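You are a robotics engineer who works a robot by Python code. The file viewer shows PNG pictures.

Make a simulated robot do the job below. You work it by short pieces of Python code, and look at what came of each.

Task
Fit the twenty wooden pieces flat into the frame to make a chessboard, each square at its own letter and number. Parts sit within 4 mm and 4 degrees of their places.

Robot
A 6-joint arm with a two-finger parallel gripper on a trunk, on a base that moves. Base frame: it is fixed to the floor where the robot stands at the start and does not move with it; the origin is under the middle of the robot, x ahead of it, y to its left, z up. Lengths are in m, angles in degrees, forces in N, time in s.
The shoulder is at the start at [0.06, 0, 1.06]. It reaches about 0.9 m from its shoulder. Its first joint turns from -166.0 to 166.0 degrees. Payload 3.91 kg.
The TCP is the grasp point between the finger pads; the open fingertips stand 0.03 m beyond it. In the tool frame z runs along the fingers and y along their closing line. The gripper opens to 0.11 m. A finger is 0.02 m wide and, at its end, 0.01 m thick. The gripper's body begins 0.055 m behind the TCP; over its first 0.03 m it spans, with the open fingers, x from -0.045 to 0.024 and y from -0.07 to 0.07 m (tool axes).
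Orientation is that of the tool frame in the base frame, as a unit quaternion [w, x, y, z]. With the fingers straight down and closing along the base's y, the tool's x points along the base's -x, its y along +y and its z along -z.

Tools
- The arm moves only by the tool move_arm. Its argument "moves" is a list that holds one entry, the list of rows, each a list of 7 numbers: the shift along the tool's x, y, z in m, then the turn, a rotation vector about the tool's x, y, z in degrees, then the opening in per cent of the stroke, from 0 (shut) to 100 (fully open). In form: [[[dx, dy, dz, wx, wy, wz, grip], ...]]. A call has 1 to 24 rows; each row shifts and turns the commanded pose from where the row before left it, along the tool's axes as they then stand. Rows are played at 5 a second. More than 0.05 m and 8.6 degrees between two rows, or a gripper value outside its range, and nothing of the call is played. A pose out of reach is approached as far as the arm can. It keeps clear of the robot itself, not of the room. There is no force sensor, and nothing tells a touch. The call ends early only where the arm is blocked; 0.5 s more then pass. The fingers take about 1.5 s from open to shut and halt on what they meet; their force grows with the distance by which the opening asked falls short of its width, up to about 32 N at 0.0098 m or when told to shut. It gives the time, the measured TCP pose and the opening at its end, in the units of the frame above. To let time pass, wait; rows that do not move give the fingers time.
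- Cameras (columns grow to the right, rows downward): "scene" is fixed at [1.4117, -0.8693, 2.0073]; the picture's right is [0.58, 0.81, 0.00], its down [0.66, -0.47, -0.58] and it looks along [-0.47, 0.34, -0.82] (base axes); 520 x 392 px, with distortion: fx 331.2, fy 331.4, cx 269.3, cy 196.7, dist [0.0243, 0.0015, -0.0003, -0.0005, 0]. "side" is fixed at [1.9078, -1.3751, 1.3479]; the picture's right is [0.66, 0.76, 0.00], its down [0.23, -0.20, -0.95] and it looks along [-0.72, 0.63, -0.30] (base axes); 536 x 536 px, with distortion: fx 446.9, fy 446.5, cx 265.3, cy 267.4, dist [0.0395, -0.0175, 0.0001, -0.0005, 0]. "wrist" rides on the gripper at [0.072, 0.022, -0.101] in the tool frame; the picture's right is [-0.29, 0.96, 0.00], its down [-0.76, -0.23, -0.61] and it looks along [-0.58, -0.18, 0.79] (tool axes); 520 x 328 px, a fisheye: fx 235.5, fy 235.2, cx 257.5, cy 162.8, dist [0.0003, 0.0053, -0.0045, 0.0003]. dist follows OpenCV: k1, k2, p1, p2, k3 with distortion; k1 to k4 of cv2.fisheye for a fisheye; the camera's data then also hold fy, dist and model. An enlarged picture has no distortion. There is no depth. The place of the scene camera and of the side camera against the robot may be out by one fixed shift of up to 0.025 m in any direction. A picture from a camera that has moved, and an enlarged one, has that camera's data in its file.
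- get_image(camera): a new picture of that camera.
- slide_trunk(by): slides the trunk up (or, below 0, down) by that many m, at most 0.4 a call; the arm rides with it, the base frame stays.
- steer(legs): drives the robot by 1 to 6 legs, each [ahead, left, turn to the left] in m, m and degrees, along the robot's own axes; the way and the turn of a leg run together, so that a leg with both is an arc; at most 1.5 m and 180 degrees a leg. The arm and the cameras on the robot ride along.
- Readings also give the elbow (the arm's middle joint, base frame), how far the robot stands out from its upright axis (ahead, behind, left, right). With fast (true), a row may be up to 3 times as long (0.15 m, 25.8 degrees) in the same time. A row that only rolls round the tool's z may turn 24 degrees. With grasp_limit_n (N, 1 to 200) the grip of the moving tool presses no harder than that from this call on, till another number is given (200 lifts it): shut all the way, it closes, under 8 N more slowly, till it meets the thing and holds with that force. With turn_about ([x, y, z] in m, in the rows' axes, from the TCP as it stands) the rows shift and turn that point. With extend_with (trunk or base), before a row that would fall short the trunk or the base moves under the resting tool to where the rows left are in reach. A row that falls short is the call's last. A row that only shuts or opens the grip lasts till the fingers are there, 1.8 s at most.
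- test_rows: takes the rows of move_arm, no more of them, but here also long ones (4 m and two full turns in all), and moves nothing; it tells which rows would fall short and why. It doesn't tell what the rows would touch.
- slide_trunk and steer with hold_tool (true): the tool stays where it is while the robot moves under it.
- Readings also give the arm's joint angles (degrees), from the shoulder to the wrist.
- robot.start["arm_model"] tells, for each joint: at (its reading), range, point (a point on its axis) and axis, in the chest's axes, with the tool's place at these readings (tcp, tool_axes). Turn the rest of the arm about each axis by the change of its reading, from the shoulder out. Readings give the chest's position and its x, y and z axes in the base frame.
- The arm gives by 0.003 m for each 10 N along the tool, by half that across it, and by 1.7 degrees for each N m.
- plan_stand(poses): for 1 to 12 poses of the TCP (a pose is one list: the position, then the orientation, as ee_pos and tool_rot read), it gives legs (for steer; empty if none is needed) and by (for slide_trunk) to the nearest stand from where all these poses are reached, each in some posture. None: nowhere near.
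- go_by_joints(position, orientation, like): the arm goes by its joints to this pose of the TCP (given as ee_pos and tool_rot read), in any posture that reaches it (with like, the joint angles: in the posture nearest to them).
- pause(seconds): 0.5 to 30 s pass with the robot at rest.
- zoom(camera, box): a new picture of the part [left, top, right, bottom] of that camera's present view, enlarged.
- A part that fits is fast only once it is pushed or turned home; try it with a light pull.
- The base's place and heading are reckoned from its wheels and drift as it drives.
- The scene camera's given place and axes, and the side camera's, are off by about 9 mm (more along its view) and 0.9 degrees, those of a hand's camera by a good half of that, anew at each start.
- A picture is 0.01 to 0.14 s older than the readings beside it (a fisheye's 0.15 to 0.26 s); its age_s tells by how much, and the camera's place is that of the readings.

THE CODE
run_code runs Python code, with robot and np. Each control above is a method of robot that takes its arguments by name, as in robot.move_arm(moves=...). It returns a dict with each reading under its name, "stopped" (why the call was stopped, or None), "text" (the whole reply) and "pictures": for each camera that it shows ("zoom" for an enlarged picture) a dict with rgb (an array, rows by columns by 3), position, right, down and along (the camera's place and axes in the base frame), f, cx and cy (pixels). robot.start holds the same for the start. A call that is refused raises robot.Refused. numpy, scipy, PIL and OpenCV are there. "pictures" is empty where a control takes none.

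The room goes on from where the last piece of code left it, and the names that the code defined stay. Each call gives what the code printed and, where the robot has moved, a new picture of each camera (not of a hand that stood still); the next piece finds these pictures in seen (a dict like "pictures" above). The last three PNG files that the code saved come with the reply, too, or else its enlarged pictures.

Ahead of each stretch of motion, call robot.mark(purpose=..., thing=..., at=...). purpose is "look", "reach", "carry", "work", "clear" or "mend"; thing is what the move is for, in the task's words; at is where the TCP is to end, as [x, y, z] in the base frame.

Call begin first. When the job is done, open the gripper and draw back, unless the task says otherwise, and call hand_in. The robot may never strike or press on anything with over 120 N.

Request:
begin()

```text
The code runs in /workdir/runs/start0.
time: 0.0
ee_pos: [0.2517, -0.3587, 1.0791]
tool_rot: [0.0, 0.0, 1.0, 0.0]
grip_width: 0.1098
joint angles: [61.9, 19.7, 0.0, 87.6, 0.0, 72.7, -61.9]
elbow: [0.1046, -0.0808, 1.413]
trunk travel left (down, up): [-0.5, 0.09]
robot x, y, heading: [-0.0008, -0.0001, 0.3]
stands out: [0.304, 0.296, 0.296, 0.429]
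chest position: [0.0007, -0.0004, 1.058]
chest axes: [[1.0, 0.0, -0.0001], [0.0, 1.0, 0.0003], [0.0001, -0.0003, 1.0]]
at 0 s; pictures: scene, wrist, side
```

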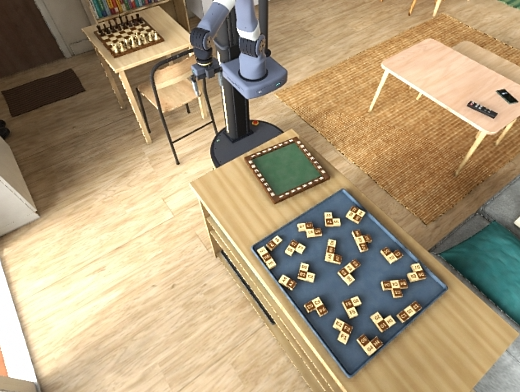

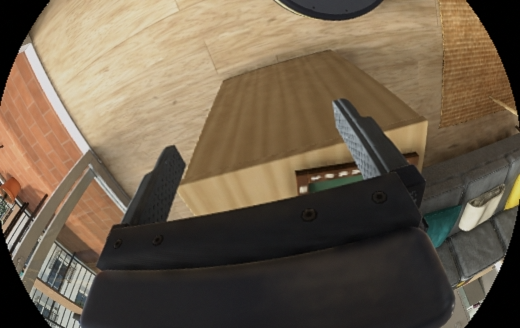

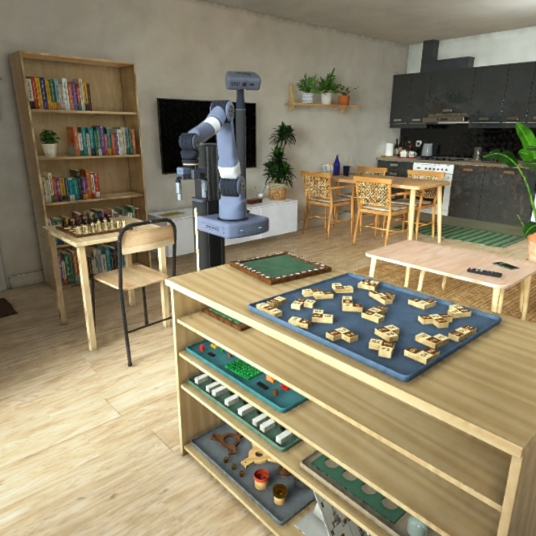

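```python
import json, cv2
from PIL import Image
s=robot.start
for k,v in s.items():
    if k!='pictures': print(k, v)
for c,p in s['pictures'].items():
    print(c,{k:(v if k!='rgb' else v.shape) for k,v in p.items()})
z=robot.zoom(camera='scene',box=[235,125,345,215])
p=z['pictures']['zoom']
print({k:(v if k!='rgb' else v.shape) for k,v in p.items()})
z2=robot.zoom(camera='scene',box=[245,180,455,385])
```

```text
stopped None
text time: 0.0
ee_pos: [0.2517, -0.3587, 1.0791]
tool_rot: [0.0, 0.0, 1.0, 0.0]
grip_width: 0.1098
joint angles: [61.9, 19.7, 0.0, 87.6, 0.0, 72.7, -61.9]
elbow: [0.1046, -0.0808, 1.413]
trunk travel left (down, up): [-0.5, 0.09]
robot x, y, heading: [-0.0008, -0.0001, 0.3]
stands out: [0.304, 0.296, 0.296, 0.429]
chest position: [0.0007, -0.0004, 1.058]
chest axes: [[1.0, 0.0, -0.0001], [0.0, 1.0, 0.0003], [0.0001, -0.0003, 1.0]]
time 0.0
ee_pos [0.2517, -0.3587, 1.0791]
tool_rot [0.0, 0.0, 1.0, 0.0]
grip_width 0.1098
joint angles [61.9, 19.7, 0.0, 87.6, 0.0, 72.7, -61.9]
elbow [0.1046, -0.0808, 1.413]
trunk travel left (down, up) [-0.5, 0.09]
robot x, y, heading [-0.0008, -0.0001, 0.3]
stands out [0.304, 0.296, 0.296, 0.429]
chest position [0.0007, -0.0004, 1.058]
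chest axes [[1.0, 0.0, -0.0001], [0.0, 1.0, 0.0003], [0.0001, -0.0003, 1.0]]
arm_model {'at': [61.88, 19.75, 0.0, 87.56, 0.0, 72.7, -61.89], 'range': [[-164.0, 164.0], [-84.0, 118.0], [0.0, 0.0], [2.0, 152.0], [-164.0, 164.0], [-115.0, 115.0], [-172.0, 172.0]], 'point': [[0.0599, 0.0003, -0.1655], [0.0599, 0.0003, 0.0002], [0.0773, -0.0322, 0.103], [0.1045, -0.0832, 0.3529], [0.1487, -0.1659, 0.2923], [0.2515, -0.3583, 0.2244], [0.2515, -0.3583, 0.1544]], 'axis': [[0.0001, -0.0003, -1.0], [0.882, 0.4713, 0.0], [0.0, 0.0, 0.0], [0.882, 0.4713, 0.0], [0.45, -0.8421, -0.2972], [0.882, 0.4713, -0.0001], [0.0, -0.0002, -1.0]], 'slides': [False, False, False, False, False, False, False], 'tcp': [0.2515, -0.3583, 0.0194], 'tool_axes': [[-1.0, 0.0, 0.0], [0.0, 1.0, -0.0002], [0.0, -0.0002, -1.0]]}
scene {'position': array([ 1.4117, -0.8693,  2.0073]), 'right': array([0.5816, 0.8135, 0.    ]), 'down': array([ 0.6634, -0.4743, -0.5788]), 'along': array([-0.4708,  0.3366, -0.8155]), 'f': 331.2, 'cx': 269.3, 'cy': 196.7, 'fy': 331.4, 'dist': array([ 0.0243,  0.0015, -0.0003, -0.0005,  0.    ]), 'model': 'radial', 'age_s': 0.057, 'rgb': (392, 520, 3)}
wrist {'position': array([ 0.1786, -0.3367,  1.179 ]), 'right': array([ 0.2899,  0.9571, -0.0011]), 'down': array([ 0.7599, -0.2295,  0.6081]), 'along': array([ 0.5818, -0.1772, -0.7938]), 'f': 235.5, 'cx': 257.5, 'cy': 162.8, 'fy': 235.2, 'dist': array([ 0.0003,  0.0053, -0.0045,  0.0003]), 'model': 'fisheye', 'age_s': 0.186, 'rgb': (328, 520, 3)}
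side {'position': array([ 1.9078, -1.3751,  1.3479]), 'right': array([0.655 , 0.7556, 0.    ]), 'down': array([ 0.2251, -0.1951, -0.9546]), 'along': array([-0.7213,  0.6253, -0.2978]), 'f': 446.9, 'cx': 265.3, 'cy': 267.4, 'fy': 446.5, 'dist': array([ 0.0395, -0.0175,  0.0001, -0.0005,  0.    ]), 'model': 'radial', 'age_s': 0.096, 'rgb': (536, 536, 3)}
{'position': array([ 1.4117, -0.8693,  2.0073]), 'right': array([0.5816, 0.8135, 0.    ]), 'down': array([ 0.6634, -0.4743, -0.5788]), 'along': array([-0.4708,  0.3366, -0.8155]), 'f': 1443.6, 'cx': 169.7, 'cy': 311.8, 'age_s': 0.057, 'rgb': (392, 520, 3)}
at 0 s; pictures: 002_zoom.png, 003_zoom.png
```

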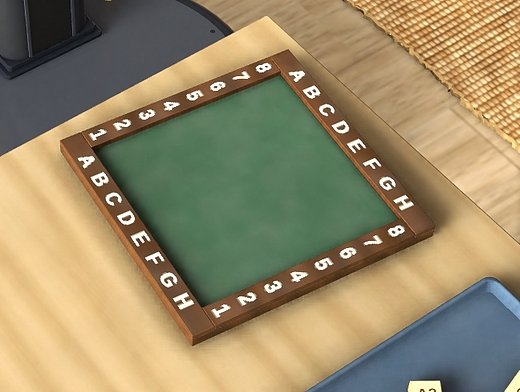

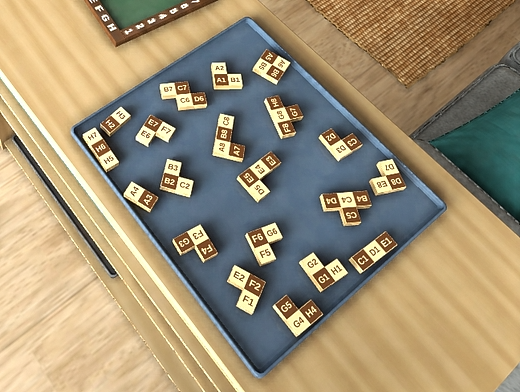

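```python
import pickle, os
def Z(cam,box):
    return robot.zoom(camera=cam,box=list(box))['pictures']['zoom']
def proj(p,P):
    P=np.asarray(P,float); d=P-p['position']
    x=d@p['right']; y=d@p['down']; z=d@p['along']
    a=x/z;b=y/z
    m=p.get('model')
    if m=='fisheye':
        r=np.hypot(x,y); th=np.arctan2(r,z); k=p['dist']
        td=th*(1+k[0]*th**2+k[1]*th**4+k[2]*th**6+k[3]*th**8)
        a=td*x/np.maximum(r,1e-12); b=td*y/np.maximum(r,1e-12)
    elif m=='radial':
        k1,k2,p1,p2,k3=p['dist']; r2=a*a+b*b; f=1+k1*r2+k2*r2**2+k3*r2**3
        a,b=a*f+2*p1*a*b+p2*(r2+2*a*a), b*f+p1*(r2+2*b*b)+2*p2*a*b
    return np.stack([p['f']*a+p['cx'],p.get('fy',p['f'])*b+p['cy']],-1)
def ray(p,uv):
    uv=np.asarray(uv,float)
    a=(uv[...,0]-p['cx'])/p['f']; b=(uv[...,1]-p['cy'])/p.get('fy',p['f'])
    m=p.get('model')
    if m=='fisheye':
        td=np.hypot(a,b); th=td.copy(); k=p['dist']
        for i in range(10): th=td/(1+k[0]*th**2+k[1]*th**4+k[2]*th**6+k[3]*th**8)
        s=np.sin(th)/np.maximum(td,1e-12); x=a*s;y=b*s;z=np.cos(th)
    else:
        if m=='radial':
            k1,k2,p1,p2,k3=p['dist']; a0,b0=a,b
            for i in range(10):
                r2=a*a+b*b; f=1+k1*r2+k2*r2**2+k3*r2**3
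                a,b=(a0-2*p1*a*b-p2*(r2+2*a*a))/f,(b0-p1*(r2+2*b*b)-2*p2*a*b)/f
        x=a;y=b;z=np.ones_like(a)
    d=x[...,None]*p['right']+y[...,None]*p['down']+z[...,None]*p['along']
    return d/np.linalg.norm(d,axis=-1,keepdims=True)
def hit(p,uv,z):
    d=ray(p,uv); t=(z-p['position'][2])/d[...,2]
    return p['position']+t[...,None]*d
def tri(ps,uvs):
    A=np.zeros((3,3));b=np.zeros(3)
    for p,uv in zip(ps,uvs):
        d=ray(p,np.array([uv]))[0]; M=np.eye(3)-np.outer(d,d); A+=M; b+=M@p['position']
    X=np.linalg.solve(A,b)
    return X,[np.linalg.norm(np.cross(X-p['position'],ray(p,np.array([uv]))[0])) for p,uv in zip(ps,uvs)]
def save(name,img,s=1):
    im=Image.fromarray(np.ascontiguousarray(img).astype(np.uint8))
    if s!=1: im=im.resize((int(im.width*s),int(im.height*s)),Image.LANCZOS)
    im.save(name)
zf_sc=Z('scene',[240,132,335,207])
zf_si=Z('side',[222,215,338,325])
zt_si=Z('side',[240,200,510,450])
save('a.png',zf_sc['rgb'],2);save('b.png',zf_si['rgb'],2);save('c.png',zt_si['rgb'],2)
```

```text
at 0 s; pictures: a.png, b.png, c.png
```

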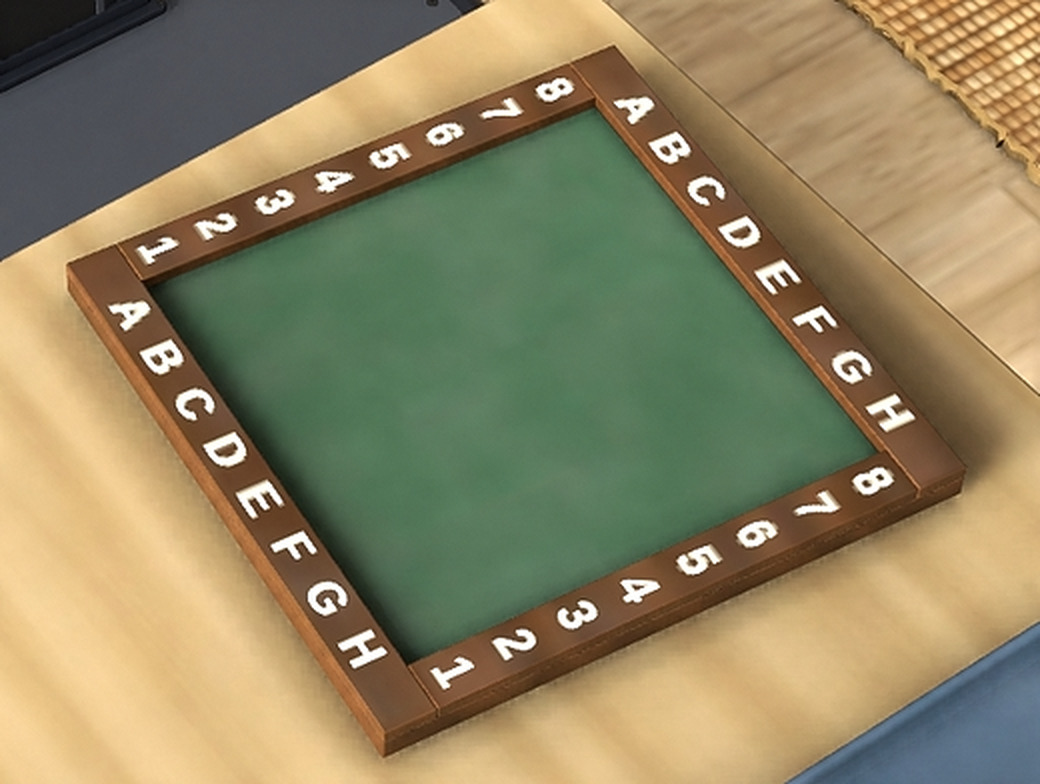

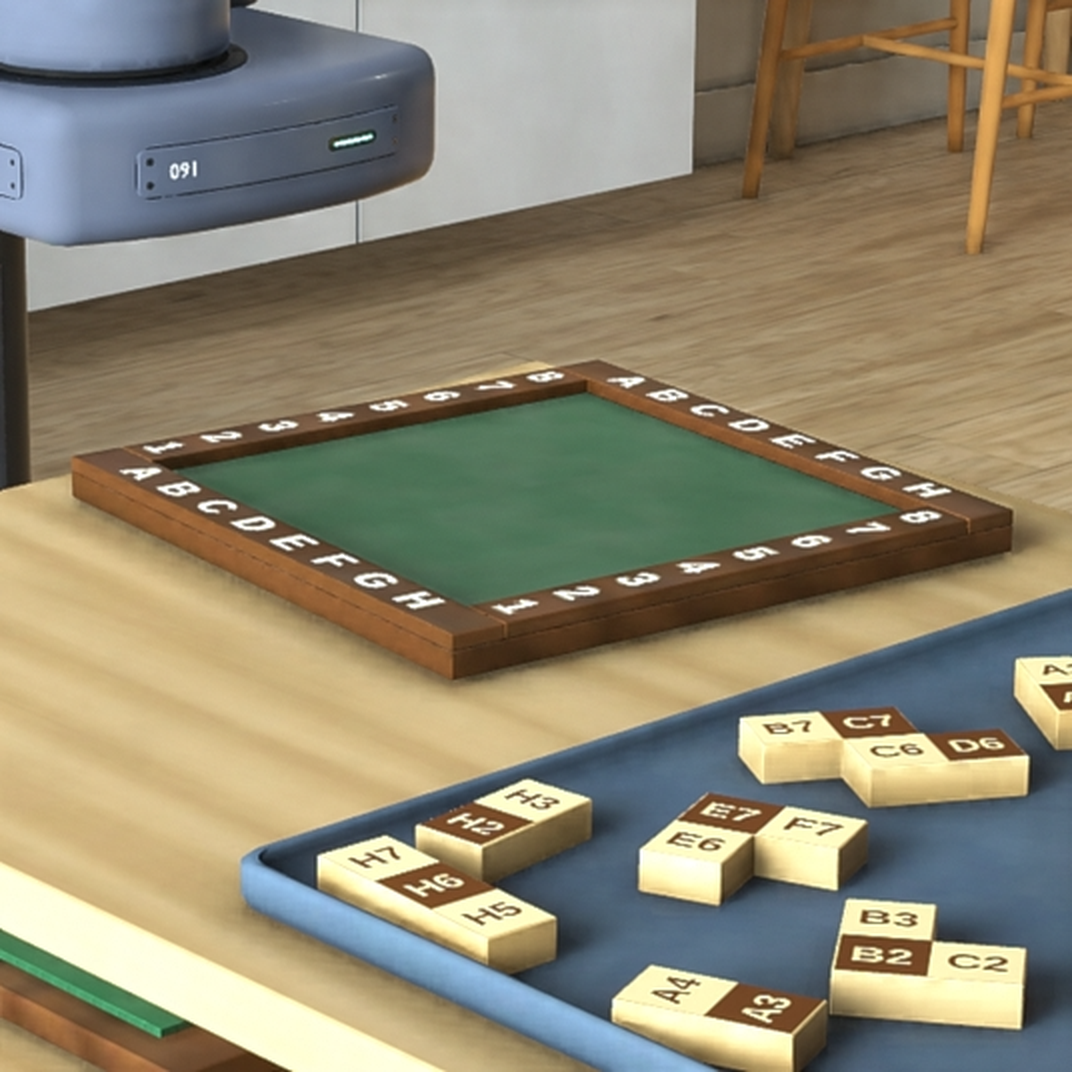

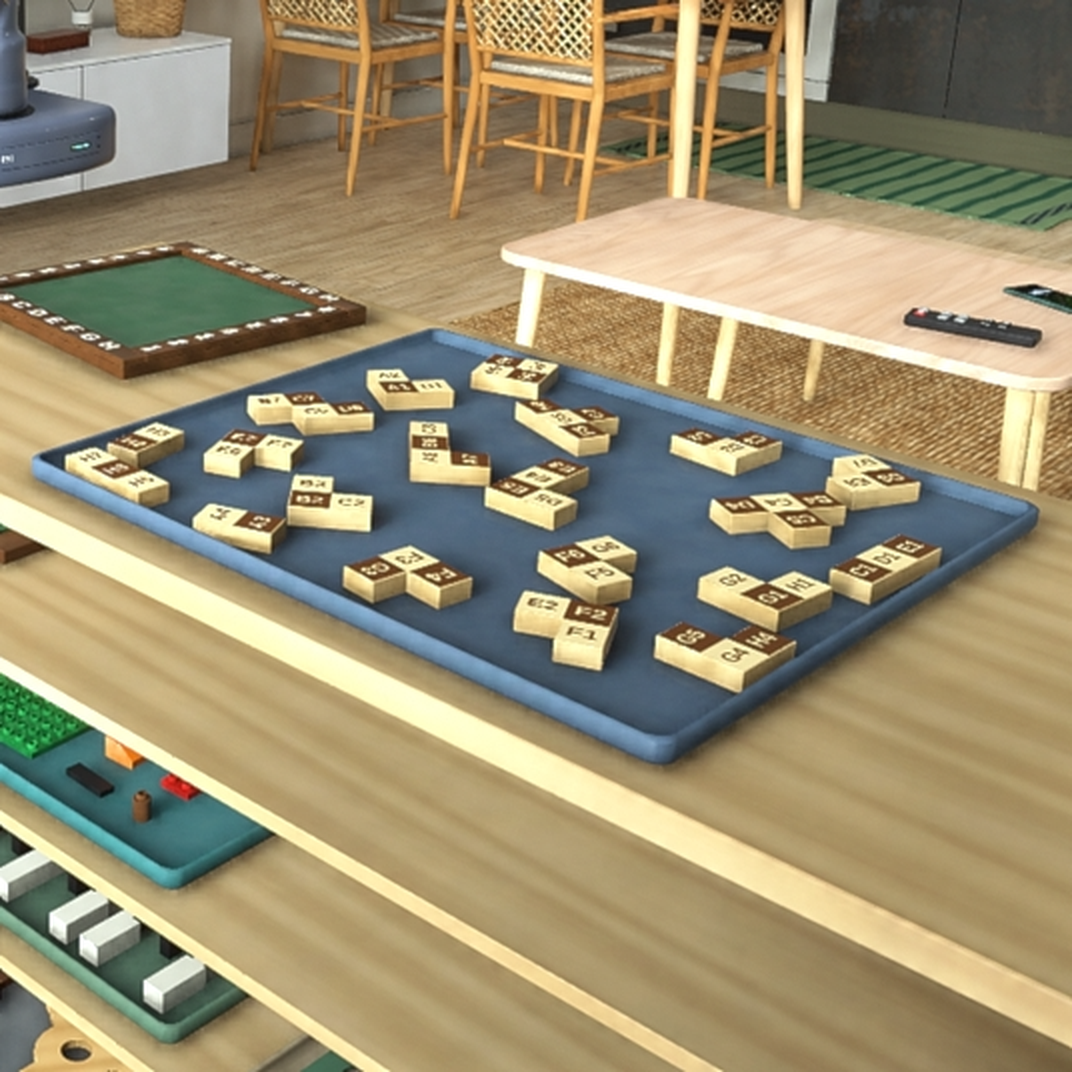

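```python
def h(p): return (np.array(p,float)-0.5)/2
pairs={'oA1':((67,265),(72,457)),'oH1':((385,738),(454,634)),'oH8':((965,470),(1012,509)),'oA8':((614,45),(598,360)),
'iA1':((144,282),(158,461)),'iH1':((408,665),(474,606)),'iH8':((880,451),(905,510)),'iA8':((596,99),(586,379)),
'bH1':((386,757),(454,679)),'bH8':((961,490),(1012,549)),'fA8':((595,108),(586,392)),'bA1':((69,288),(73,499))}
FP={}
for k,(a,b) in pairs.items():
    X,e=tri([zf_sc,zf_si],[h(a),h(b)]); FP[k]=X; print(k,X.round(4),np.round(e,4))
for a,b in [('oA1','oH1'),('oH1','oH8'),('oH8','oA8'),('oA8','oA1'),('iA1','iH1'),('iH1','iH8'),('iH8','iA8'),('iA8','iA1')]:
    d=FP[b]-FP[a]; print(a,b,np.linalg.norm(d).round(4),np.degrees(np.arctan2(d[1],d[0])).round(2))
# tiles of scene zoom
sc_tiles=[]
for y0 in range(180,380,50):
    for x0 in range(240,450,70):
        sc_tiles.append(Z('scene',[x0,y0,x0+86,y0+65]))
si_tiles=[]
for y0 in (255,315):
    for x0 in range(240,500,65):
        si_tiles.append(Z('side',[x0,y0,x0+89,y0+89]))
def ortho(tiles,x0,x1,y0,y1,z,res=0.0005):
    xs=np.arange(x0,x1,res); ys=np.arange(y1,y0,-res)
    X,Y=np.meshgrid(xs,ys); P=np.stack([X,Y,np.full_like(X,z)],-1)
    out=np.zeros(X.shape+(3,)); W=np.zeros(X.shape)
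    for t in tiles:
        uv=proj(t,P).astype(np.float32); H,Wd=t['rgb'].shape[:2]
        w=np.clip(np.minimum(np.minimum(uv[...,0],Wd-1-uv[...,0]),np.minimum(uv[...,1],H-1-uv[...,1]))-2,0,30)
        out+=cv2.remap(t['rgb'],uv[...,0],uv[...,1],cv2.INTER_CUBIC)*w[...,None]; W+=w
    return (out/np.maximum(W,1e-6)[...,None]).clip(0,255).astype(np.uint8)
zz=FP['oH1'][2]
o=ortho(sc_tiles+[zf_sc],0.35,1.55,-0.65,0.15,zz,0.0007)
save('a.png',o)
```

```text
oA1 [ 0.4791 -0.3402  0.8265] [0.0081 0.0081]
oH1 [ 0.7759 -0.3772  0.8286] [0.008 0.008]
oH8 [ 0.8073 -0.0876  0.8269] [0.0074 0.0074]
oA8 [ 0.5117 -0.0489  0.8252] [0.0075 0.0075]
iA1 [ 0.5094 -0.3169  0.827 ] [0.0093 0.0093]
iH1 [ 0.7514 -0.3462  0.827 ] [0.009 0.009]
iH8 [ 0.7728 -0.1109  0.8231] [0.0036 0.0036]
iA8 [ 0.5356 -0.0791  0.8262] [0.0073 0.0073]
bH1 [ 0.773  -0.3743  0.8087] [0.0079 0.0079]
bH8 [ 0.805  -0.0839  0.8077] [0.0075 0.0075]
fA8 [ 0.5353 -0.0788  0.8196] [0.0074 0.0074]
bA1 [ 0.4753 -0.3378  0.8056] [0.0084 0.0084]
oA1 oH1 0.299 -7.09
oH1 oH8 0.2912 83.79
oH8 oA8 0.2981 172.55
oA8 oA1 0.2931 -96.39
iA1 iH1 0.2438 -6.91
iH1 iH8 0.2363 84.8
iH8 iA8 0.2393 172.37
iA8 iA1 0.2392 -96.31
Traceback (most recent call last):
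  File "code3", line 15, in <module>
    sc_tiles.append(Z('scene',[x0,y0,x0+86,y0+65]))
                    ~^^^^^^^^^^^^^^^^^^^^^^^^^^^^^
  File "code2", line 4, in Z
    return robot.zoom(camera=cam,box=list(box))['pictures']['zoom']
           ~~~~~~~~~~^^^^^^^^^^^^^^^^^^^^^^^^^^
Refused: 395 is not a number from 0 to 392
at 0 s; pictures: 013_zoom.png, 014_zoom.png, 015_zoom.png
```

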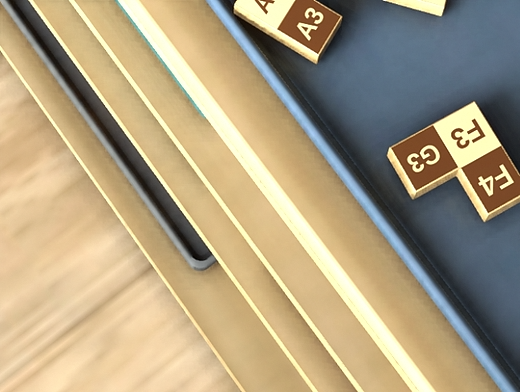

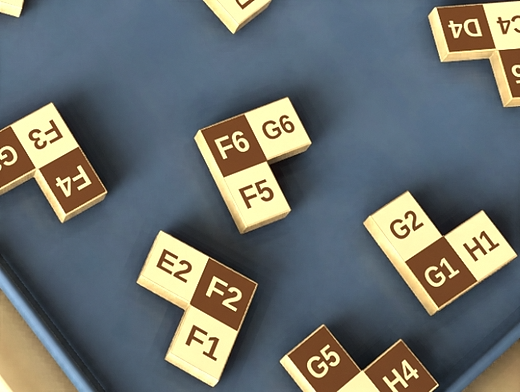

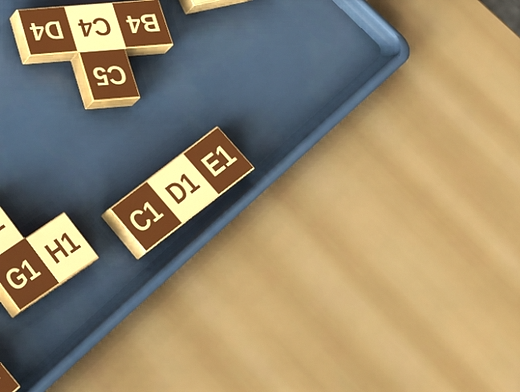

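```python
sc_tiles=[]
for y0 in (180,230,280,326):
    for x0 in range(240,450,70):
        sc_tiles.append(Z('scene',[x0,y0,x0+86,y0+65]))
si_tiles=[]
for y0 in (255,315):
    for x0 in range(240,440,65):
        si_tiles.append(Z('side',[x0,y0,x0+89,y0+89]))
def ortho(tiles,x0,x1,y0,y1,z,res=0.0005):
    xs=np.arange(x0,x1,res); ys=np.arange(y1,y0,-res)
    X,Y=np.meshgrid(xs,ys); P=np.stack([X,Y,np.full_like(X,z)],-1)
    out=np.zeros(X.shape+(3,)); W=np.zeros(X.shape)
    for t in tiles:
        uv=proj(t,P).astype(np.float32); H,Wd=t['rgb'].shape[:2]
        w=np.clip(np.minimum(np.minimum(uv[...,0],Wd-1-uv[...,0]),np.minimum(uv[...,1],H-1-uv[...,1]))-2,0,30)
        out+=cv2.remap(t['rgb'],uv[...,0],uv[...,1],cv2.INTER_CUBIC)*w[...,None]; W+=w
    return (out/np.maximum(W,1e-6)[...,None]).clip(0,255).astype(np.uint8)
o=ortho(sc_tiles+[zf_sc],0.8,1.5,-0.6,0.05,0.827,0.0005)
save('a.png',o)
o=ortho([robot.start['pictures']['scene']],-0.5,2.2,-1.3,0.8,0.807,0.002)
save('b.png',o)
o=ortho([robot.start['pictures']['scene']],-0.8,2.2,-1.8,1.5,0.0,0.003)
save('c.png',o)
```

```text
at 0 s; pictures: a.png, b.png, c.png
```

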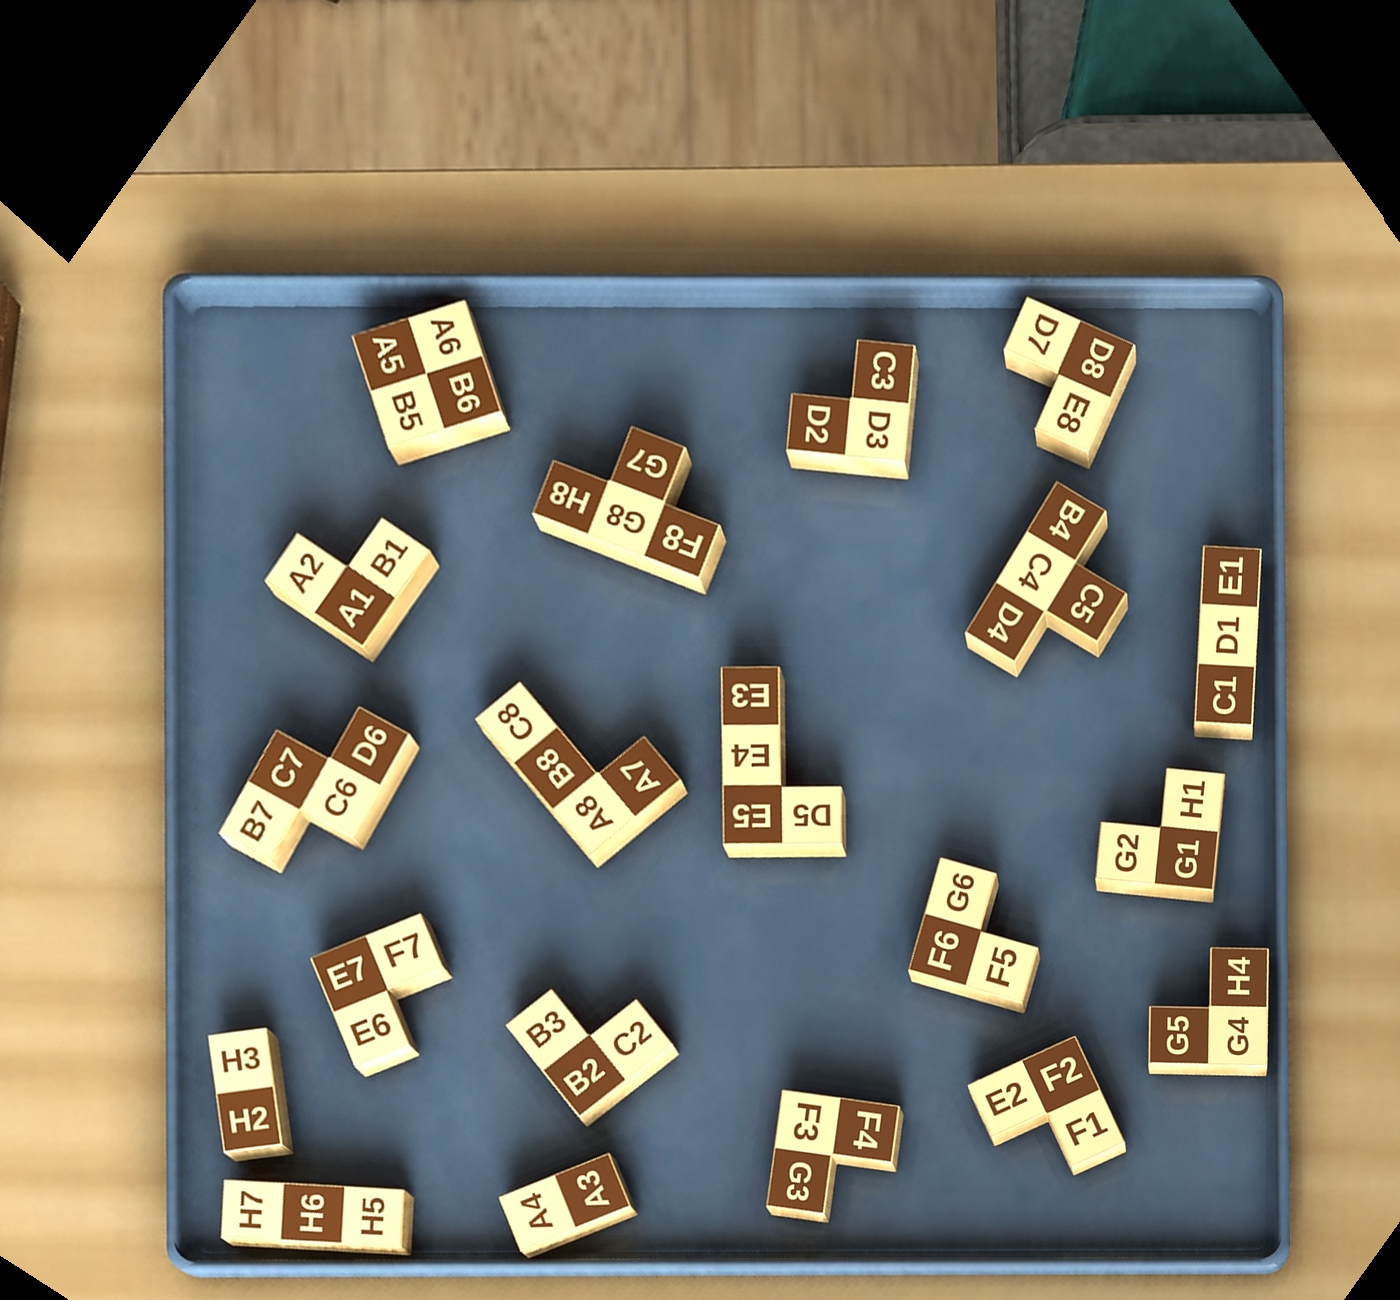

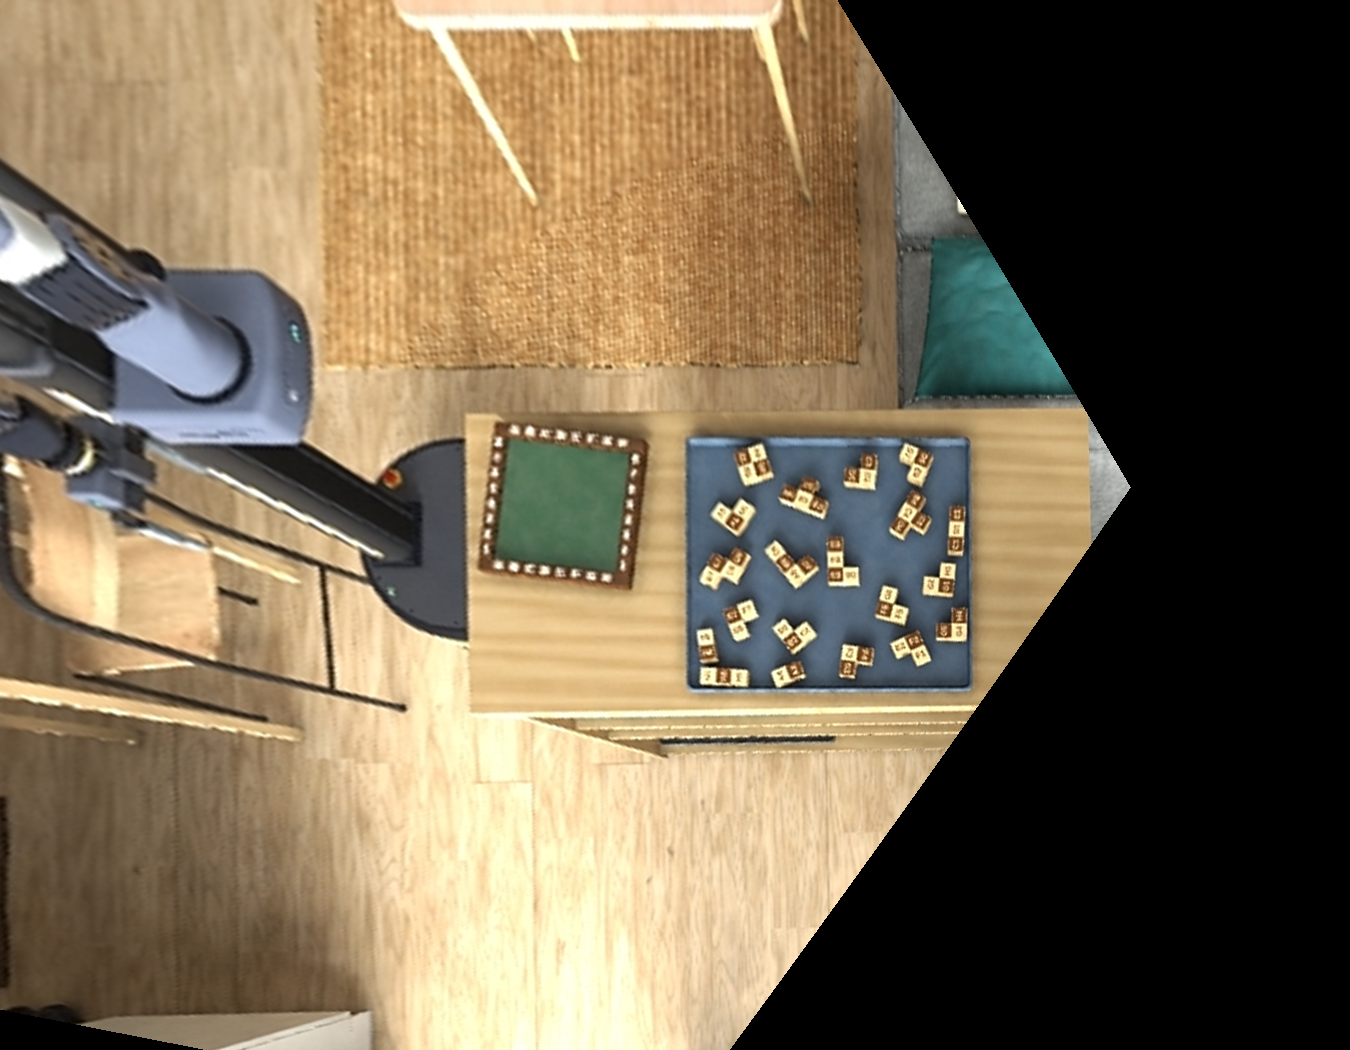

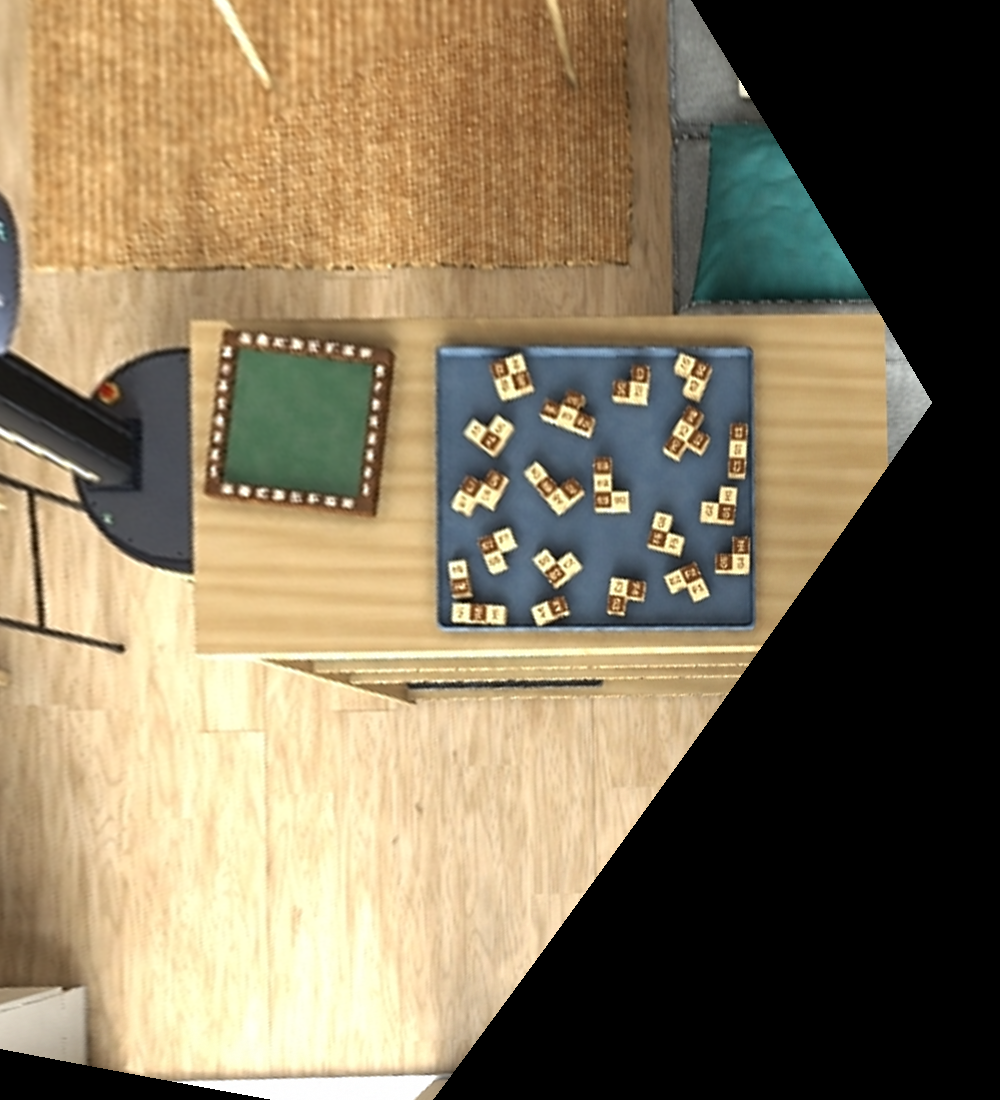

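```python
import time
g1=Z('side',[140,130,229,219]); g2=Z('scene',[165,45,251,110])
save('a.png',g1['rgb'],2); save('b.png',g2['rgb'],2)
g3=Z('side',[360,305,449,394]); save('c.png',g3['rgb'],2.5)
```

```text
at 0 s; pictures: a.png, b.png, c.png
```

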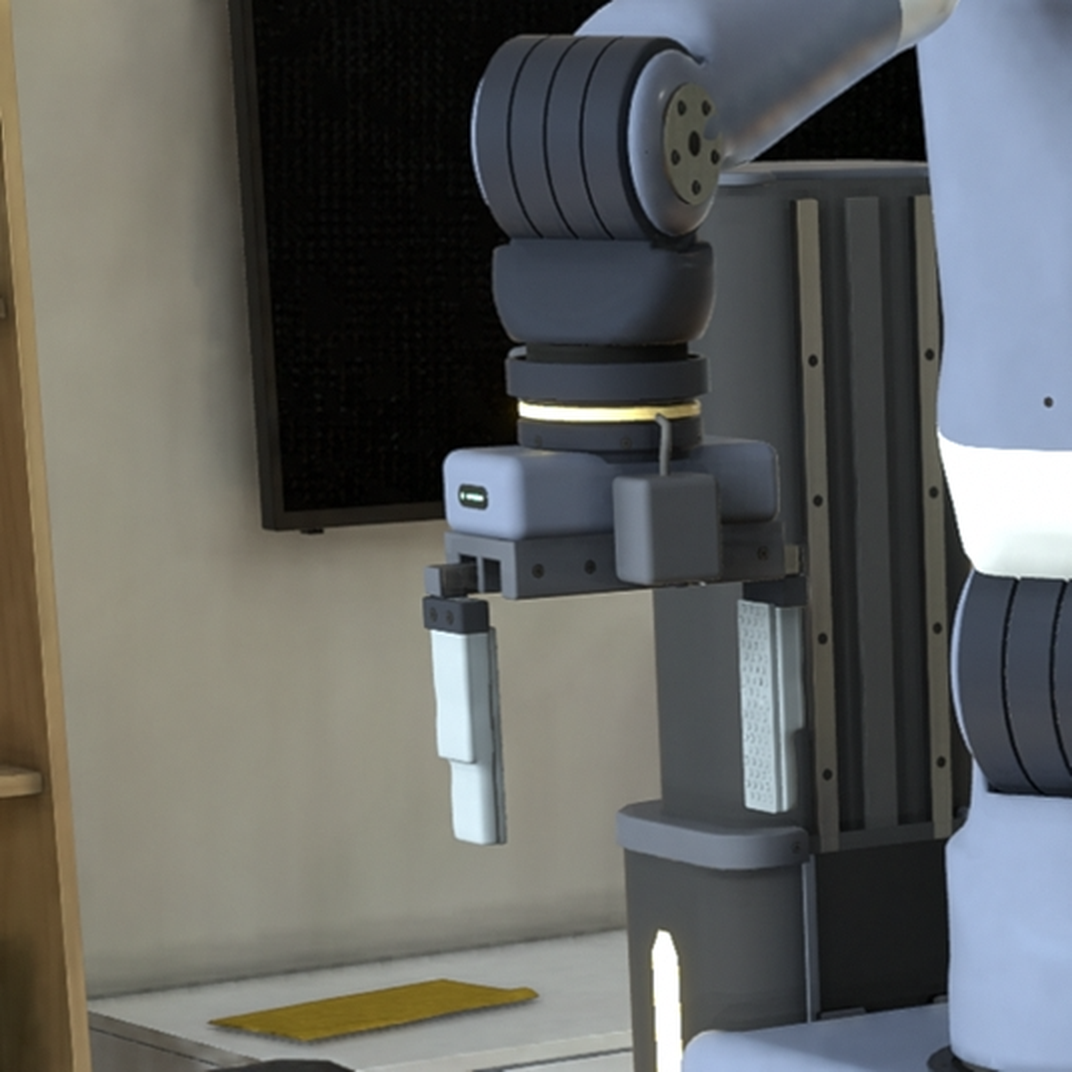

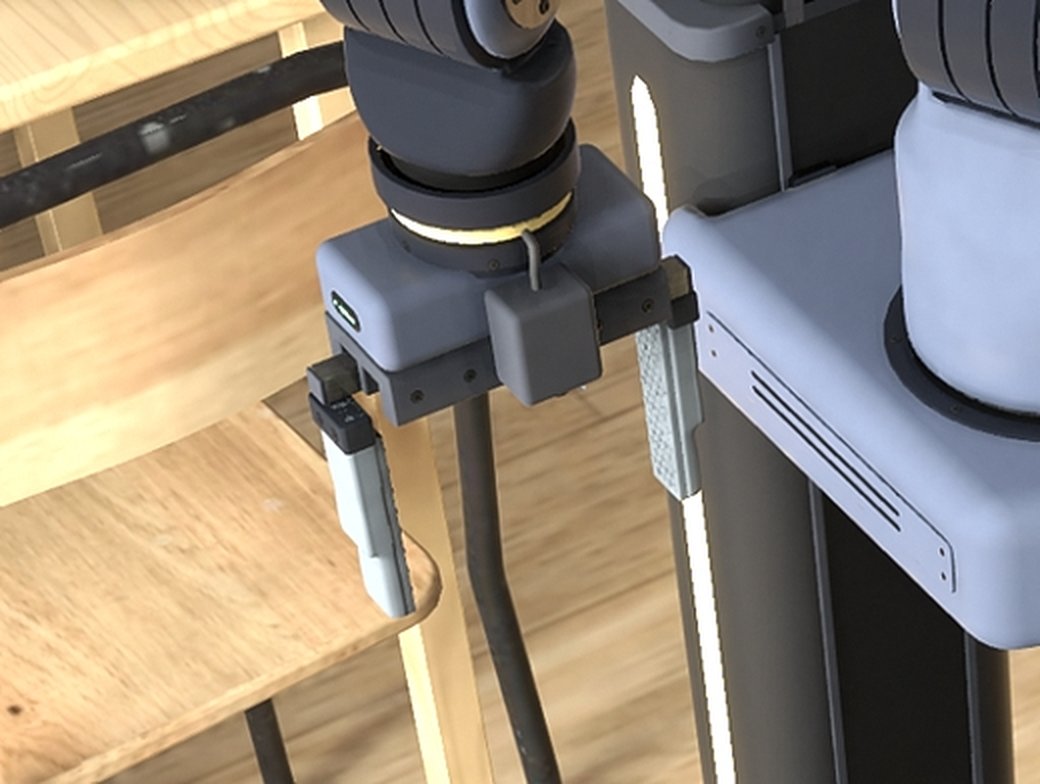

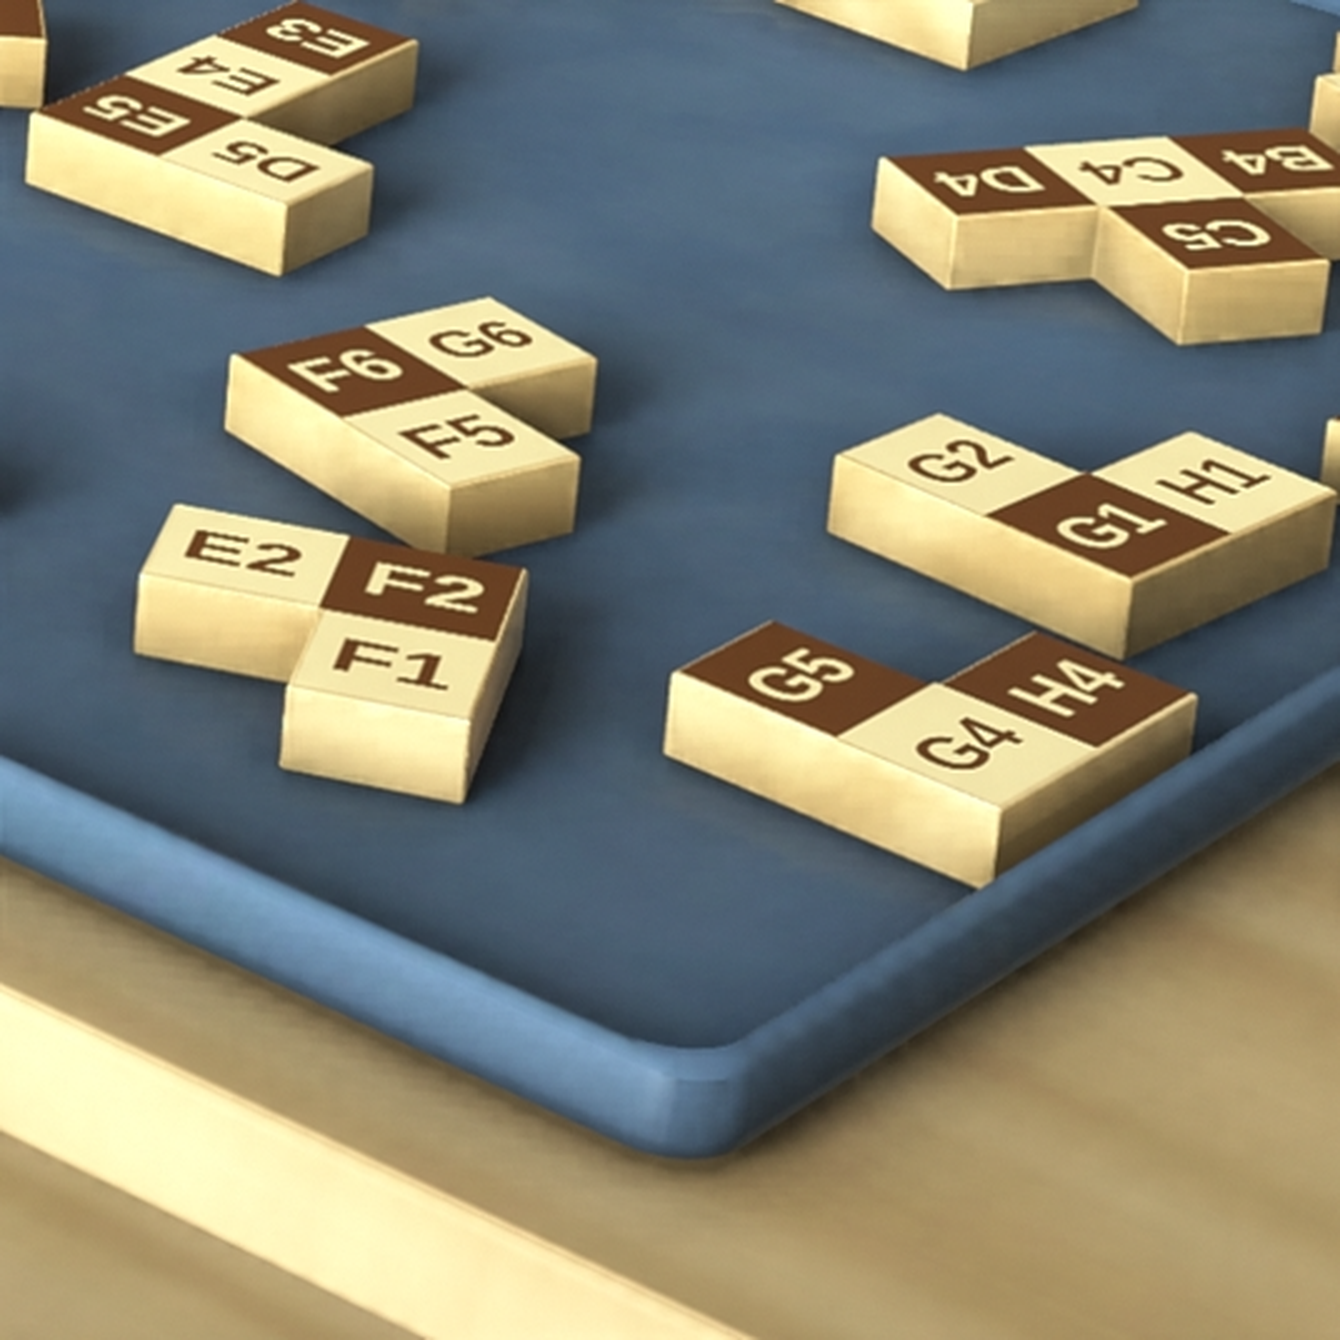

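```python
lib=r'''
import numpy as np, cv2
from scipy.spatial.transform import Rotation as Rot
from scipy.ndimage import map_coordinates, gaussian_filter1d
from scipy.optimize import least_squares
def cell(n): return (ord(n[0])-65,int(n[1])-1)
def R2(t): return np.array([[np.cos(t),-np.sin(t)],[np.sin(t),np.cos(t)]])
def Rz(t): return np.array([[np.cos(t),-np.sin(t),0],[np.sin(t),np.cos(t),0],[0,0,1]])
def outline(cells):
    S=set(cells); E={}
    for (i,j) in S:
        if (i,j-1) not in S: E[(i,j)]=(i+1,j)
        if (i+1,j) not in S: E[(i+1,j)]=(i+1,j+1)
        if (i,j+1) not in S: E[(i+1,j+1)]=(i,j+1)
        if (i-1,j) not in S: E[(i,j+1)]=(i,j)
    v0=min(E); L=[v0]; v=E[v0]
    while v!=v0: L.append(v); v=E[v]
    L=np.array(L,float); V=[];N=[]
    for k in range(len(L)):
        a=L[k]-L[k-1]; b=L[(k+1)%len(L)]-L[k]
        if abs(a@b)<0.5:
            V.append(L[k]); N.append(np.array([a[1],-a[0]])+np.array([b[1],-b[0]]))
    return np.array(V),np.array(N)
class Piece:
    def __init__(s,names):
        s.names=names; s.cells=[cell(n) for n in names]; s.c=np.mean(s.cells,0)+0.5
        s.V,s.N=outline(s.cells); S=set(s.cells); s.inner=[]
        for (i,j) in S:
            if (i+1,j) in S: s.inner.append(((i+1,j),(i+1,j+1)))
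            if (i,j+1) in S: s.inner.append(((i,j+1),(i+1,j+1)))
        s.inner=np.array(s.inner,float)
        n=len(s.V); s.kind=['top']*n+['bot']*n+['vert']*n+['in']*len(s.inner)
    def poly(s,p=0.03,g=0.0005): return (s.V-s.c)*p-s.N*g
    def segs(s,p,g,T):
        # local: origin at centroid of the top face
        P=s.poly(p,g); n=len(P); top=np.c_[P,np.zeros(n)]; bot=np.c_[P,np.full(n,-T)]
        I=(s.inner-s.c)*p; I=np.concatenate([I,np.zeros((len(I),2,1))],-1)
        return np.concatenate([np.stack([top,np.roll(top,-1,0)],1),np.stack([bot,np.roll(bot,-1,0)],1),np.stack([top,bot],1),I])
    def boxes(s,p,g,T):
        S=set(s.cells);B=[]
        for (i,j) in S:
            lo=(np.array([i,j])-s.c)*p+g*np.array([(i-1,j) not in S,(i,j-1) not in S]); hi=(np.array([i+1,j+1])-s.c)*p-g*np.array([(i+1,j) not in S,(i,j+1) not in S])
            B.append((np.r_[lo,-T],np.r_[hi,0]))
        return B
def occl(P,C,R,t,boxes,shrink=0.0):
    # is the sight line from P to camera C cut by the boxes (local frame R,t)
    p=(P-t)@R; d=(C-t)@R-p; out=np.zeros(len(P),bool)
    d=np.where(abs(d)<1e-9,1e-9,d)
    for lo,hi in boxes:
        a=(lo+shrink-p)/d; b=(hi-shrink-p)/d
        t0=np.minimum(a,b).max(1); t1=np.maximum(a,b).min(1)
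        out|=(t1>np.maximum(t0,0))&(t0<1)
    return out
def campose(p,c):
    # c: shift(3), rotation vector(3) in base axes
    q=dict(p); R=Rot.from_rotvec(c[3:6]).as_matrix(); q['position']=p['position']+c[:3]
    for k in ('right','down','along'): q[k]=R@p[k]
    return q
def find_edges(img,uv,tn,r,half=2,thr=8):
    # uv: points, tn: unit tangents. gives offset along the normal, strength, sign of brightness step
    nn=np.stack([-tn[:,1],tn[:,0]],1); s=np.arange(-r-3,r+3.01,0.25); a=np.arange(-half,half+.1,1.0)
    Q=uv[:,None,None,:]+s[None,:,None,None]*nn[:,None,None,:]+a[None,None,:,None]*tn[:,None,None,:]
    H,W=img.shape[:2]; ok=(Q[...,0].min((1,2))>1)&(Q[...,0].max((1,2))<W-2)&(Q[...,1].min((1,2))>1)&(Q[...,1].max((1,2))<H-2)
    pr=np.stack([map_coordinates(img[...,c].astype(np.float32),[Q[...,1],Q[...,0]],order=1,mode='nearest').mean(2) for c in range(3)],-1)
    G=gaussian_filter1d(pr,2.8,axis=1,order=1)*4; M=np.linalg.norm(G,axis=2)/np.sqrt(3)
    pk=np.zeros_like(M,bool); pk[:,1:-1]=(M[:,1:-1]>M[:,:-2])&(M[:,1:-1]>=M[:,2:]); pk&=(abs(s)<=r)[None]
    k=np.argmax(M*pk*np.exp(-0.5*(s/(r*0.9))**2)[None],1).clip(1,len(s)-2); i=np.arange(len(uv))
    m0,m1,m2=M[i,k-1],M[i,k],M[i,k+1]; off=s[k]+0.25*0.5*(m0-m2)/np.minimum(m0-2*m1+m2,-1e-6)
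    ok&=pk[i,k]&(m1>thr)
    return uv+off[:,None]*nn,nn,m1,np.sign(G[i,k].sum(1)),ok
'''
open('lib1.py','w').write(lib); exec(lib)
init={1:dict(A5=(388,355),A6=(445,337),B5=(408,412),B6=(463,392)),2:dict(H8=(568,495),G8=(625,518),F8=(681,541),G7=(648,464)),
3:dict(C3=(883,370),D3=(879,430),D2=(819,424)),4:dict(D7=(1043,335),D8=(1097,360),E8=(1072,413)),5:dict(B4=(1067,522),C4=(1035,573),D4=(1004,625),C5=(1087,604)),
6:dict(E1=(1231,576),D1=(1228,635),C1=(1225,695)),7:dict(A2=(306,573),A1=(356,607),B1=(390,558)),8:dict(B7=(258,820),C7=(288,769),C6=(340,797),D6=(371,746)),
9:dict(C8=(516,721),B8=(555,768),A8=(594,812),A7=(641,775)),10:dict(E3=(750,695),E4=(751,755),E5=(752,815),D5=(812,815)),11:dict(G6=(960,892),F6=(943,950),F5=(1002,967)),
12:dict(H1=(1191,800),G1=(1187,858),G2=(1127,853)),13:dict(H4=(1239,977),G4=(1238,1036),G5=(1178,1035)),14:dict(E2=(1006,1099),F2=(1062,1074),F1=(1087,1130)),
15:dict(F3=(806,1122),F4=(866,1129),G3=(799,1182)),16:dict(B3=(546,1029),B2=(585,1077),C2=(632,1039)),17:dict(E7=(348,973),F7=(404,950),E6=(371,1030)),
18:dict(H3=(241,1059),H2=(249,1119)),19:dict(H7=(252,1209),H6=(312,1212),H5=(373,1215)),20:dict(A4=(538,1211),A3=(591,1188))}
PC={};pose={}
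for k,d in init.items():
    pc=Piece(list(d)); PC[k]=pc
    W=np.array([(0.8+u*0.0005,0.05-v*0.0005) for u,v in d.values()]); L=(np.array(pc.cells)+0.5-pc.c)*0.03; Wc=W-W.mean(0)
    th=np.arctan2((L[:,0]*Wc[:,1]-L[:,1]*Wc[:,0]).sum(),(L*Wc).sum())
    pose[k]=np.r_[W.mean(0),th]; print(k,pc.names,pose[k][:2].round(4),round(np.degrees(th),1),np.abs(L@R2(th).T-Wc).max().round(4))
print(len(set(c for p in PC.values() for c in p.cells)))
FULL={c:robot.start['pictures'][c] for c in ('scene','side')}
def ZP(cam,P,cor=None,f=6.0):
    p=FULL[cam] if cor is None else campose(FULL[cam],cor)
    H,W=p['rgb'].shape[:2]; u,v=proj(p,np.array(P)); w=int(round(W/f)); hh=int(round(H/f))
    x0=int(np.clip(round(u-w/2),0,W-w)); y0=int(np.clip(round(v-hh/2),0,H-hh))
    return Z(cam,[x0,y0,x0+w,y0+hh])
pz={k:{c:ZP(c,[*pose[k][:2],0.822]) for c in FULL} for k in PC}
fz={c:[ZP(c,FP[n]*0.75+0.25*np.array([0.643,-0.213,0.827])) for n in ('iA1','iH1','iH8','iA8')] for c in FULL}
X,e=tri([sc_tiles[9],g3],[proj(sc_tiles[9],np.array([0.8+1268*.0005,0.05-1063*.0005,0.827])),(np.array([1001,810])-.75)/2.5]);print(X,e)
```

```text
1 ['A5', 'A6', 'B5', 'B6'] [ 1.013 -0.137] -71.3 0.0005
2 ['H8', 'G8', 'F8', 'G7'] [ 1.1152 -0.2022] 157.5 0.0007
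3 ['C3', 'D3', 'D2'] [ 1.2302 -0.154 ] -94.8 0.0003
4 ['D7', 'D8', 'E8'] [ 1.3353 -0.1347] -114.8 0.0005
5 ['B4', 'C4', 'D4', 'C5'] [ 1.3241 -0.2405] -121.2 0.0002
6 ['E1', 'D1', 'C1'] [ 1.414  -0.2677] 87.1 0.0003
7 ['A2', 'A1', 'B1'] [ 0.9753 -0.2397] 55.3 0.0002
8 ['B7', 'C7', 'C6', 'D6'] [ 0.9571 -0.3415] 60.1 0.0005
9 ['C8', 'B8', 'A8', 'A7'] [ 1.0883 -0.3345] 130.2 0.0005
10 ['E3', 'E4', 'E5', 'D5'] [ 1.1831 -0.335 ] -179.3 0.0003
11 ['G6', 'F6', 'F5'] [ 1.2842 -0.4182] 74.0 0.0004
12 ['H1', 'G1', 'G2'] [ 1.3842 -0.3685] 85.1 0.0006
13 ['H4', 'G4', 'G5'] [ 1.4092 -0.458 ] 88.8 0.0003
14 ['E2', 'F2', 'F1'] [ 1.3258 -0.5005] 24.1 0.0005
15 ['F3', 'F4', 'G3'] [ 1.2118 -0.5222] -96.7 0.0001
16 ['B3', 'B2', 'C2'] [ 1.0938 -0.4742] 38.7 0.0005
17 ['E7', 'F7', 'E6'] [ 0.9872 -0.4422] 22.4 0.0005
18 ['H3', 'H2'] [ 0.9225 -0.4945] 7.6 0.0001
19 ['H7', 'H6', 'H5'] [ 0.9562 -0.556 ] 87.2 0.0004
20 ['A4', 'A3'] [ 1.0822 -0.5498] 113.5 0.0005
64
[ 1.43948745 -0.47836607  0.8293836 ] [np.float64(0.006625508831305795), np.float64(0.0066255088313060175)]
at 0 s; pictures: 084_zoom.png, 085_zoom.png, 086_zoom.png
```

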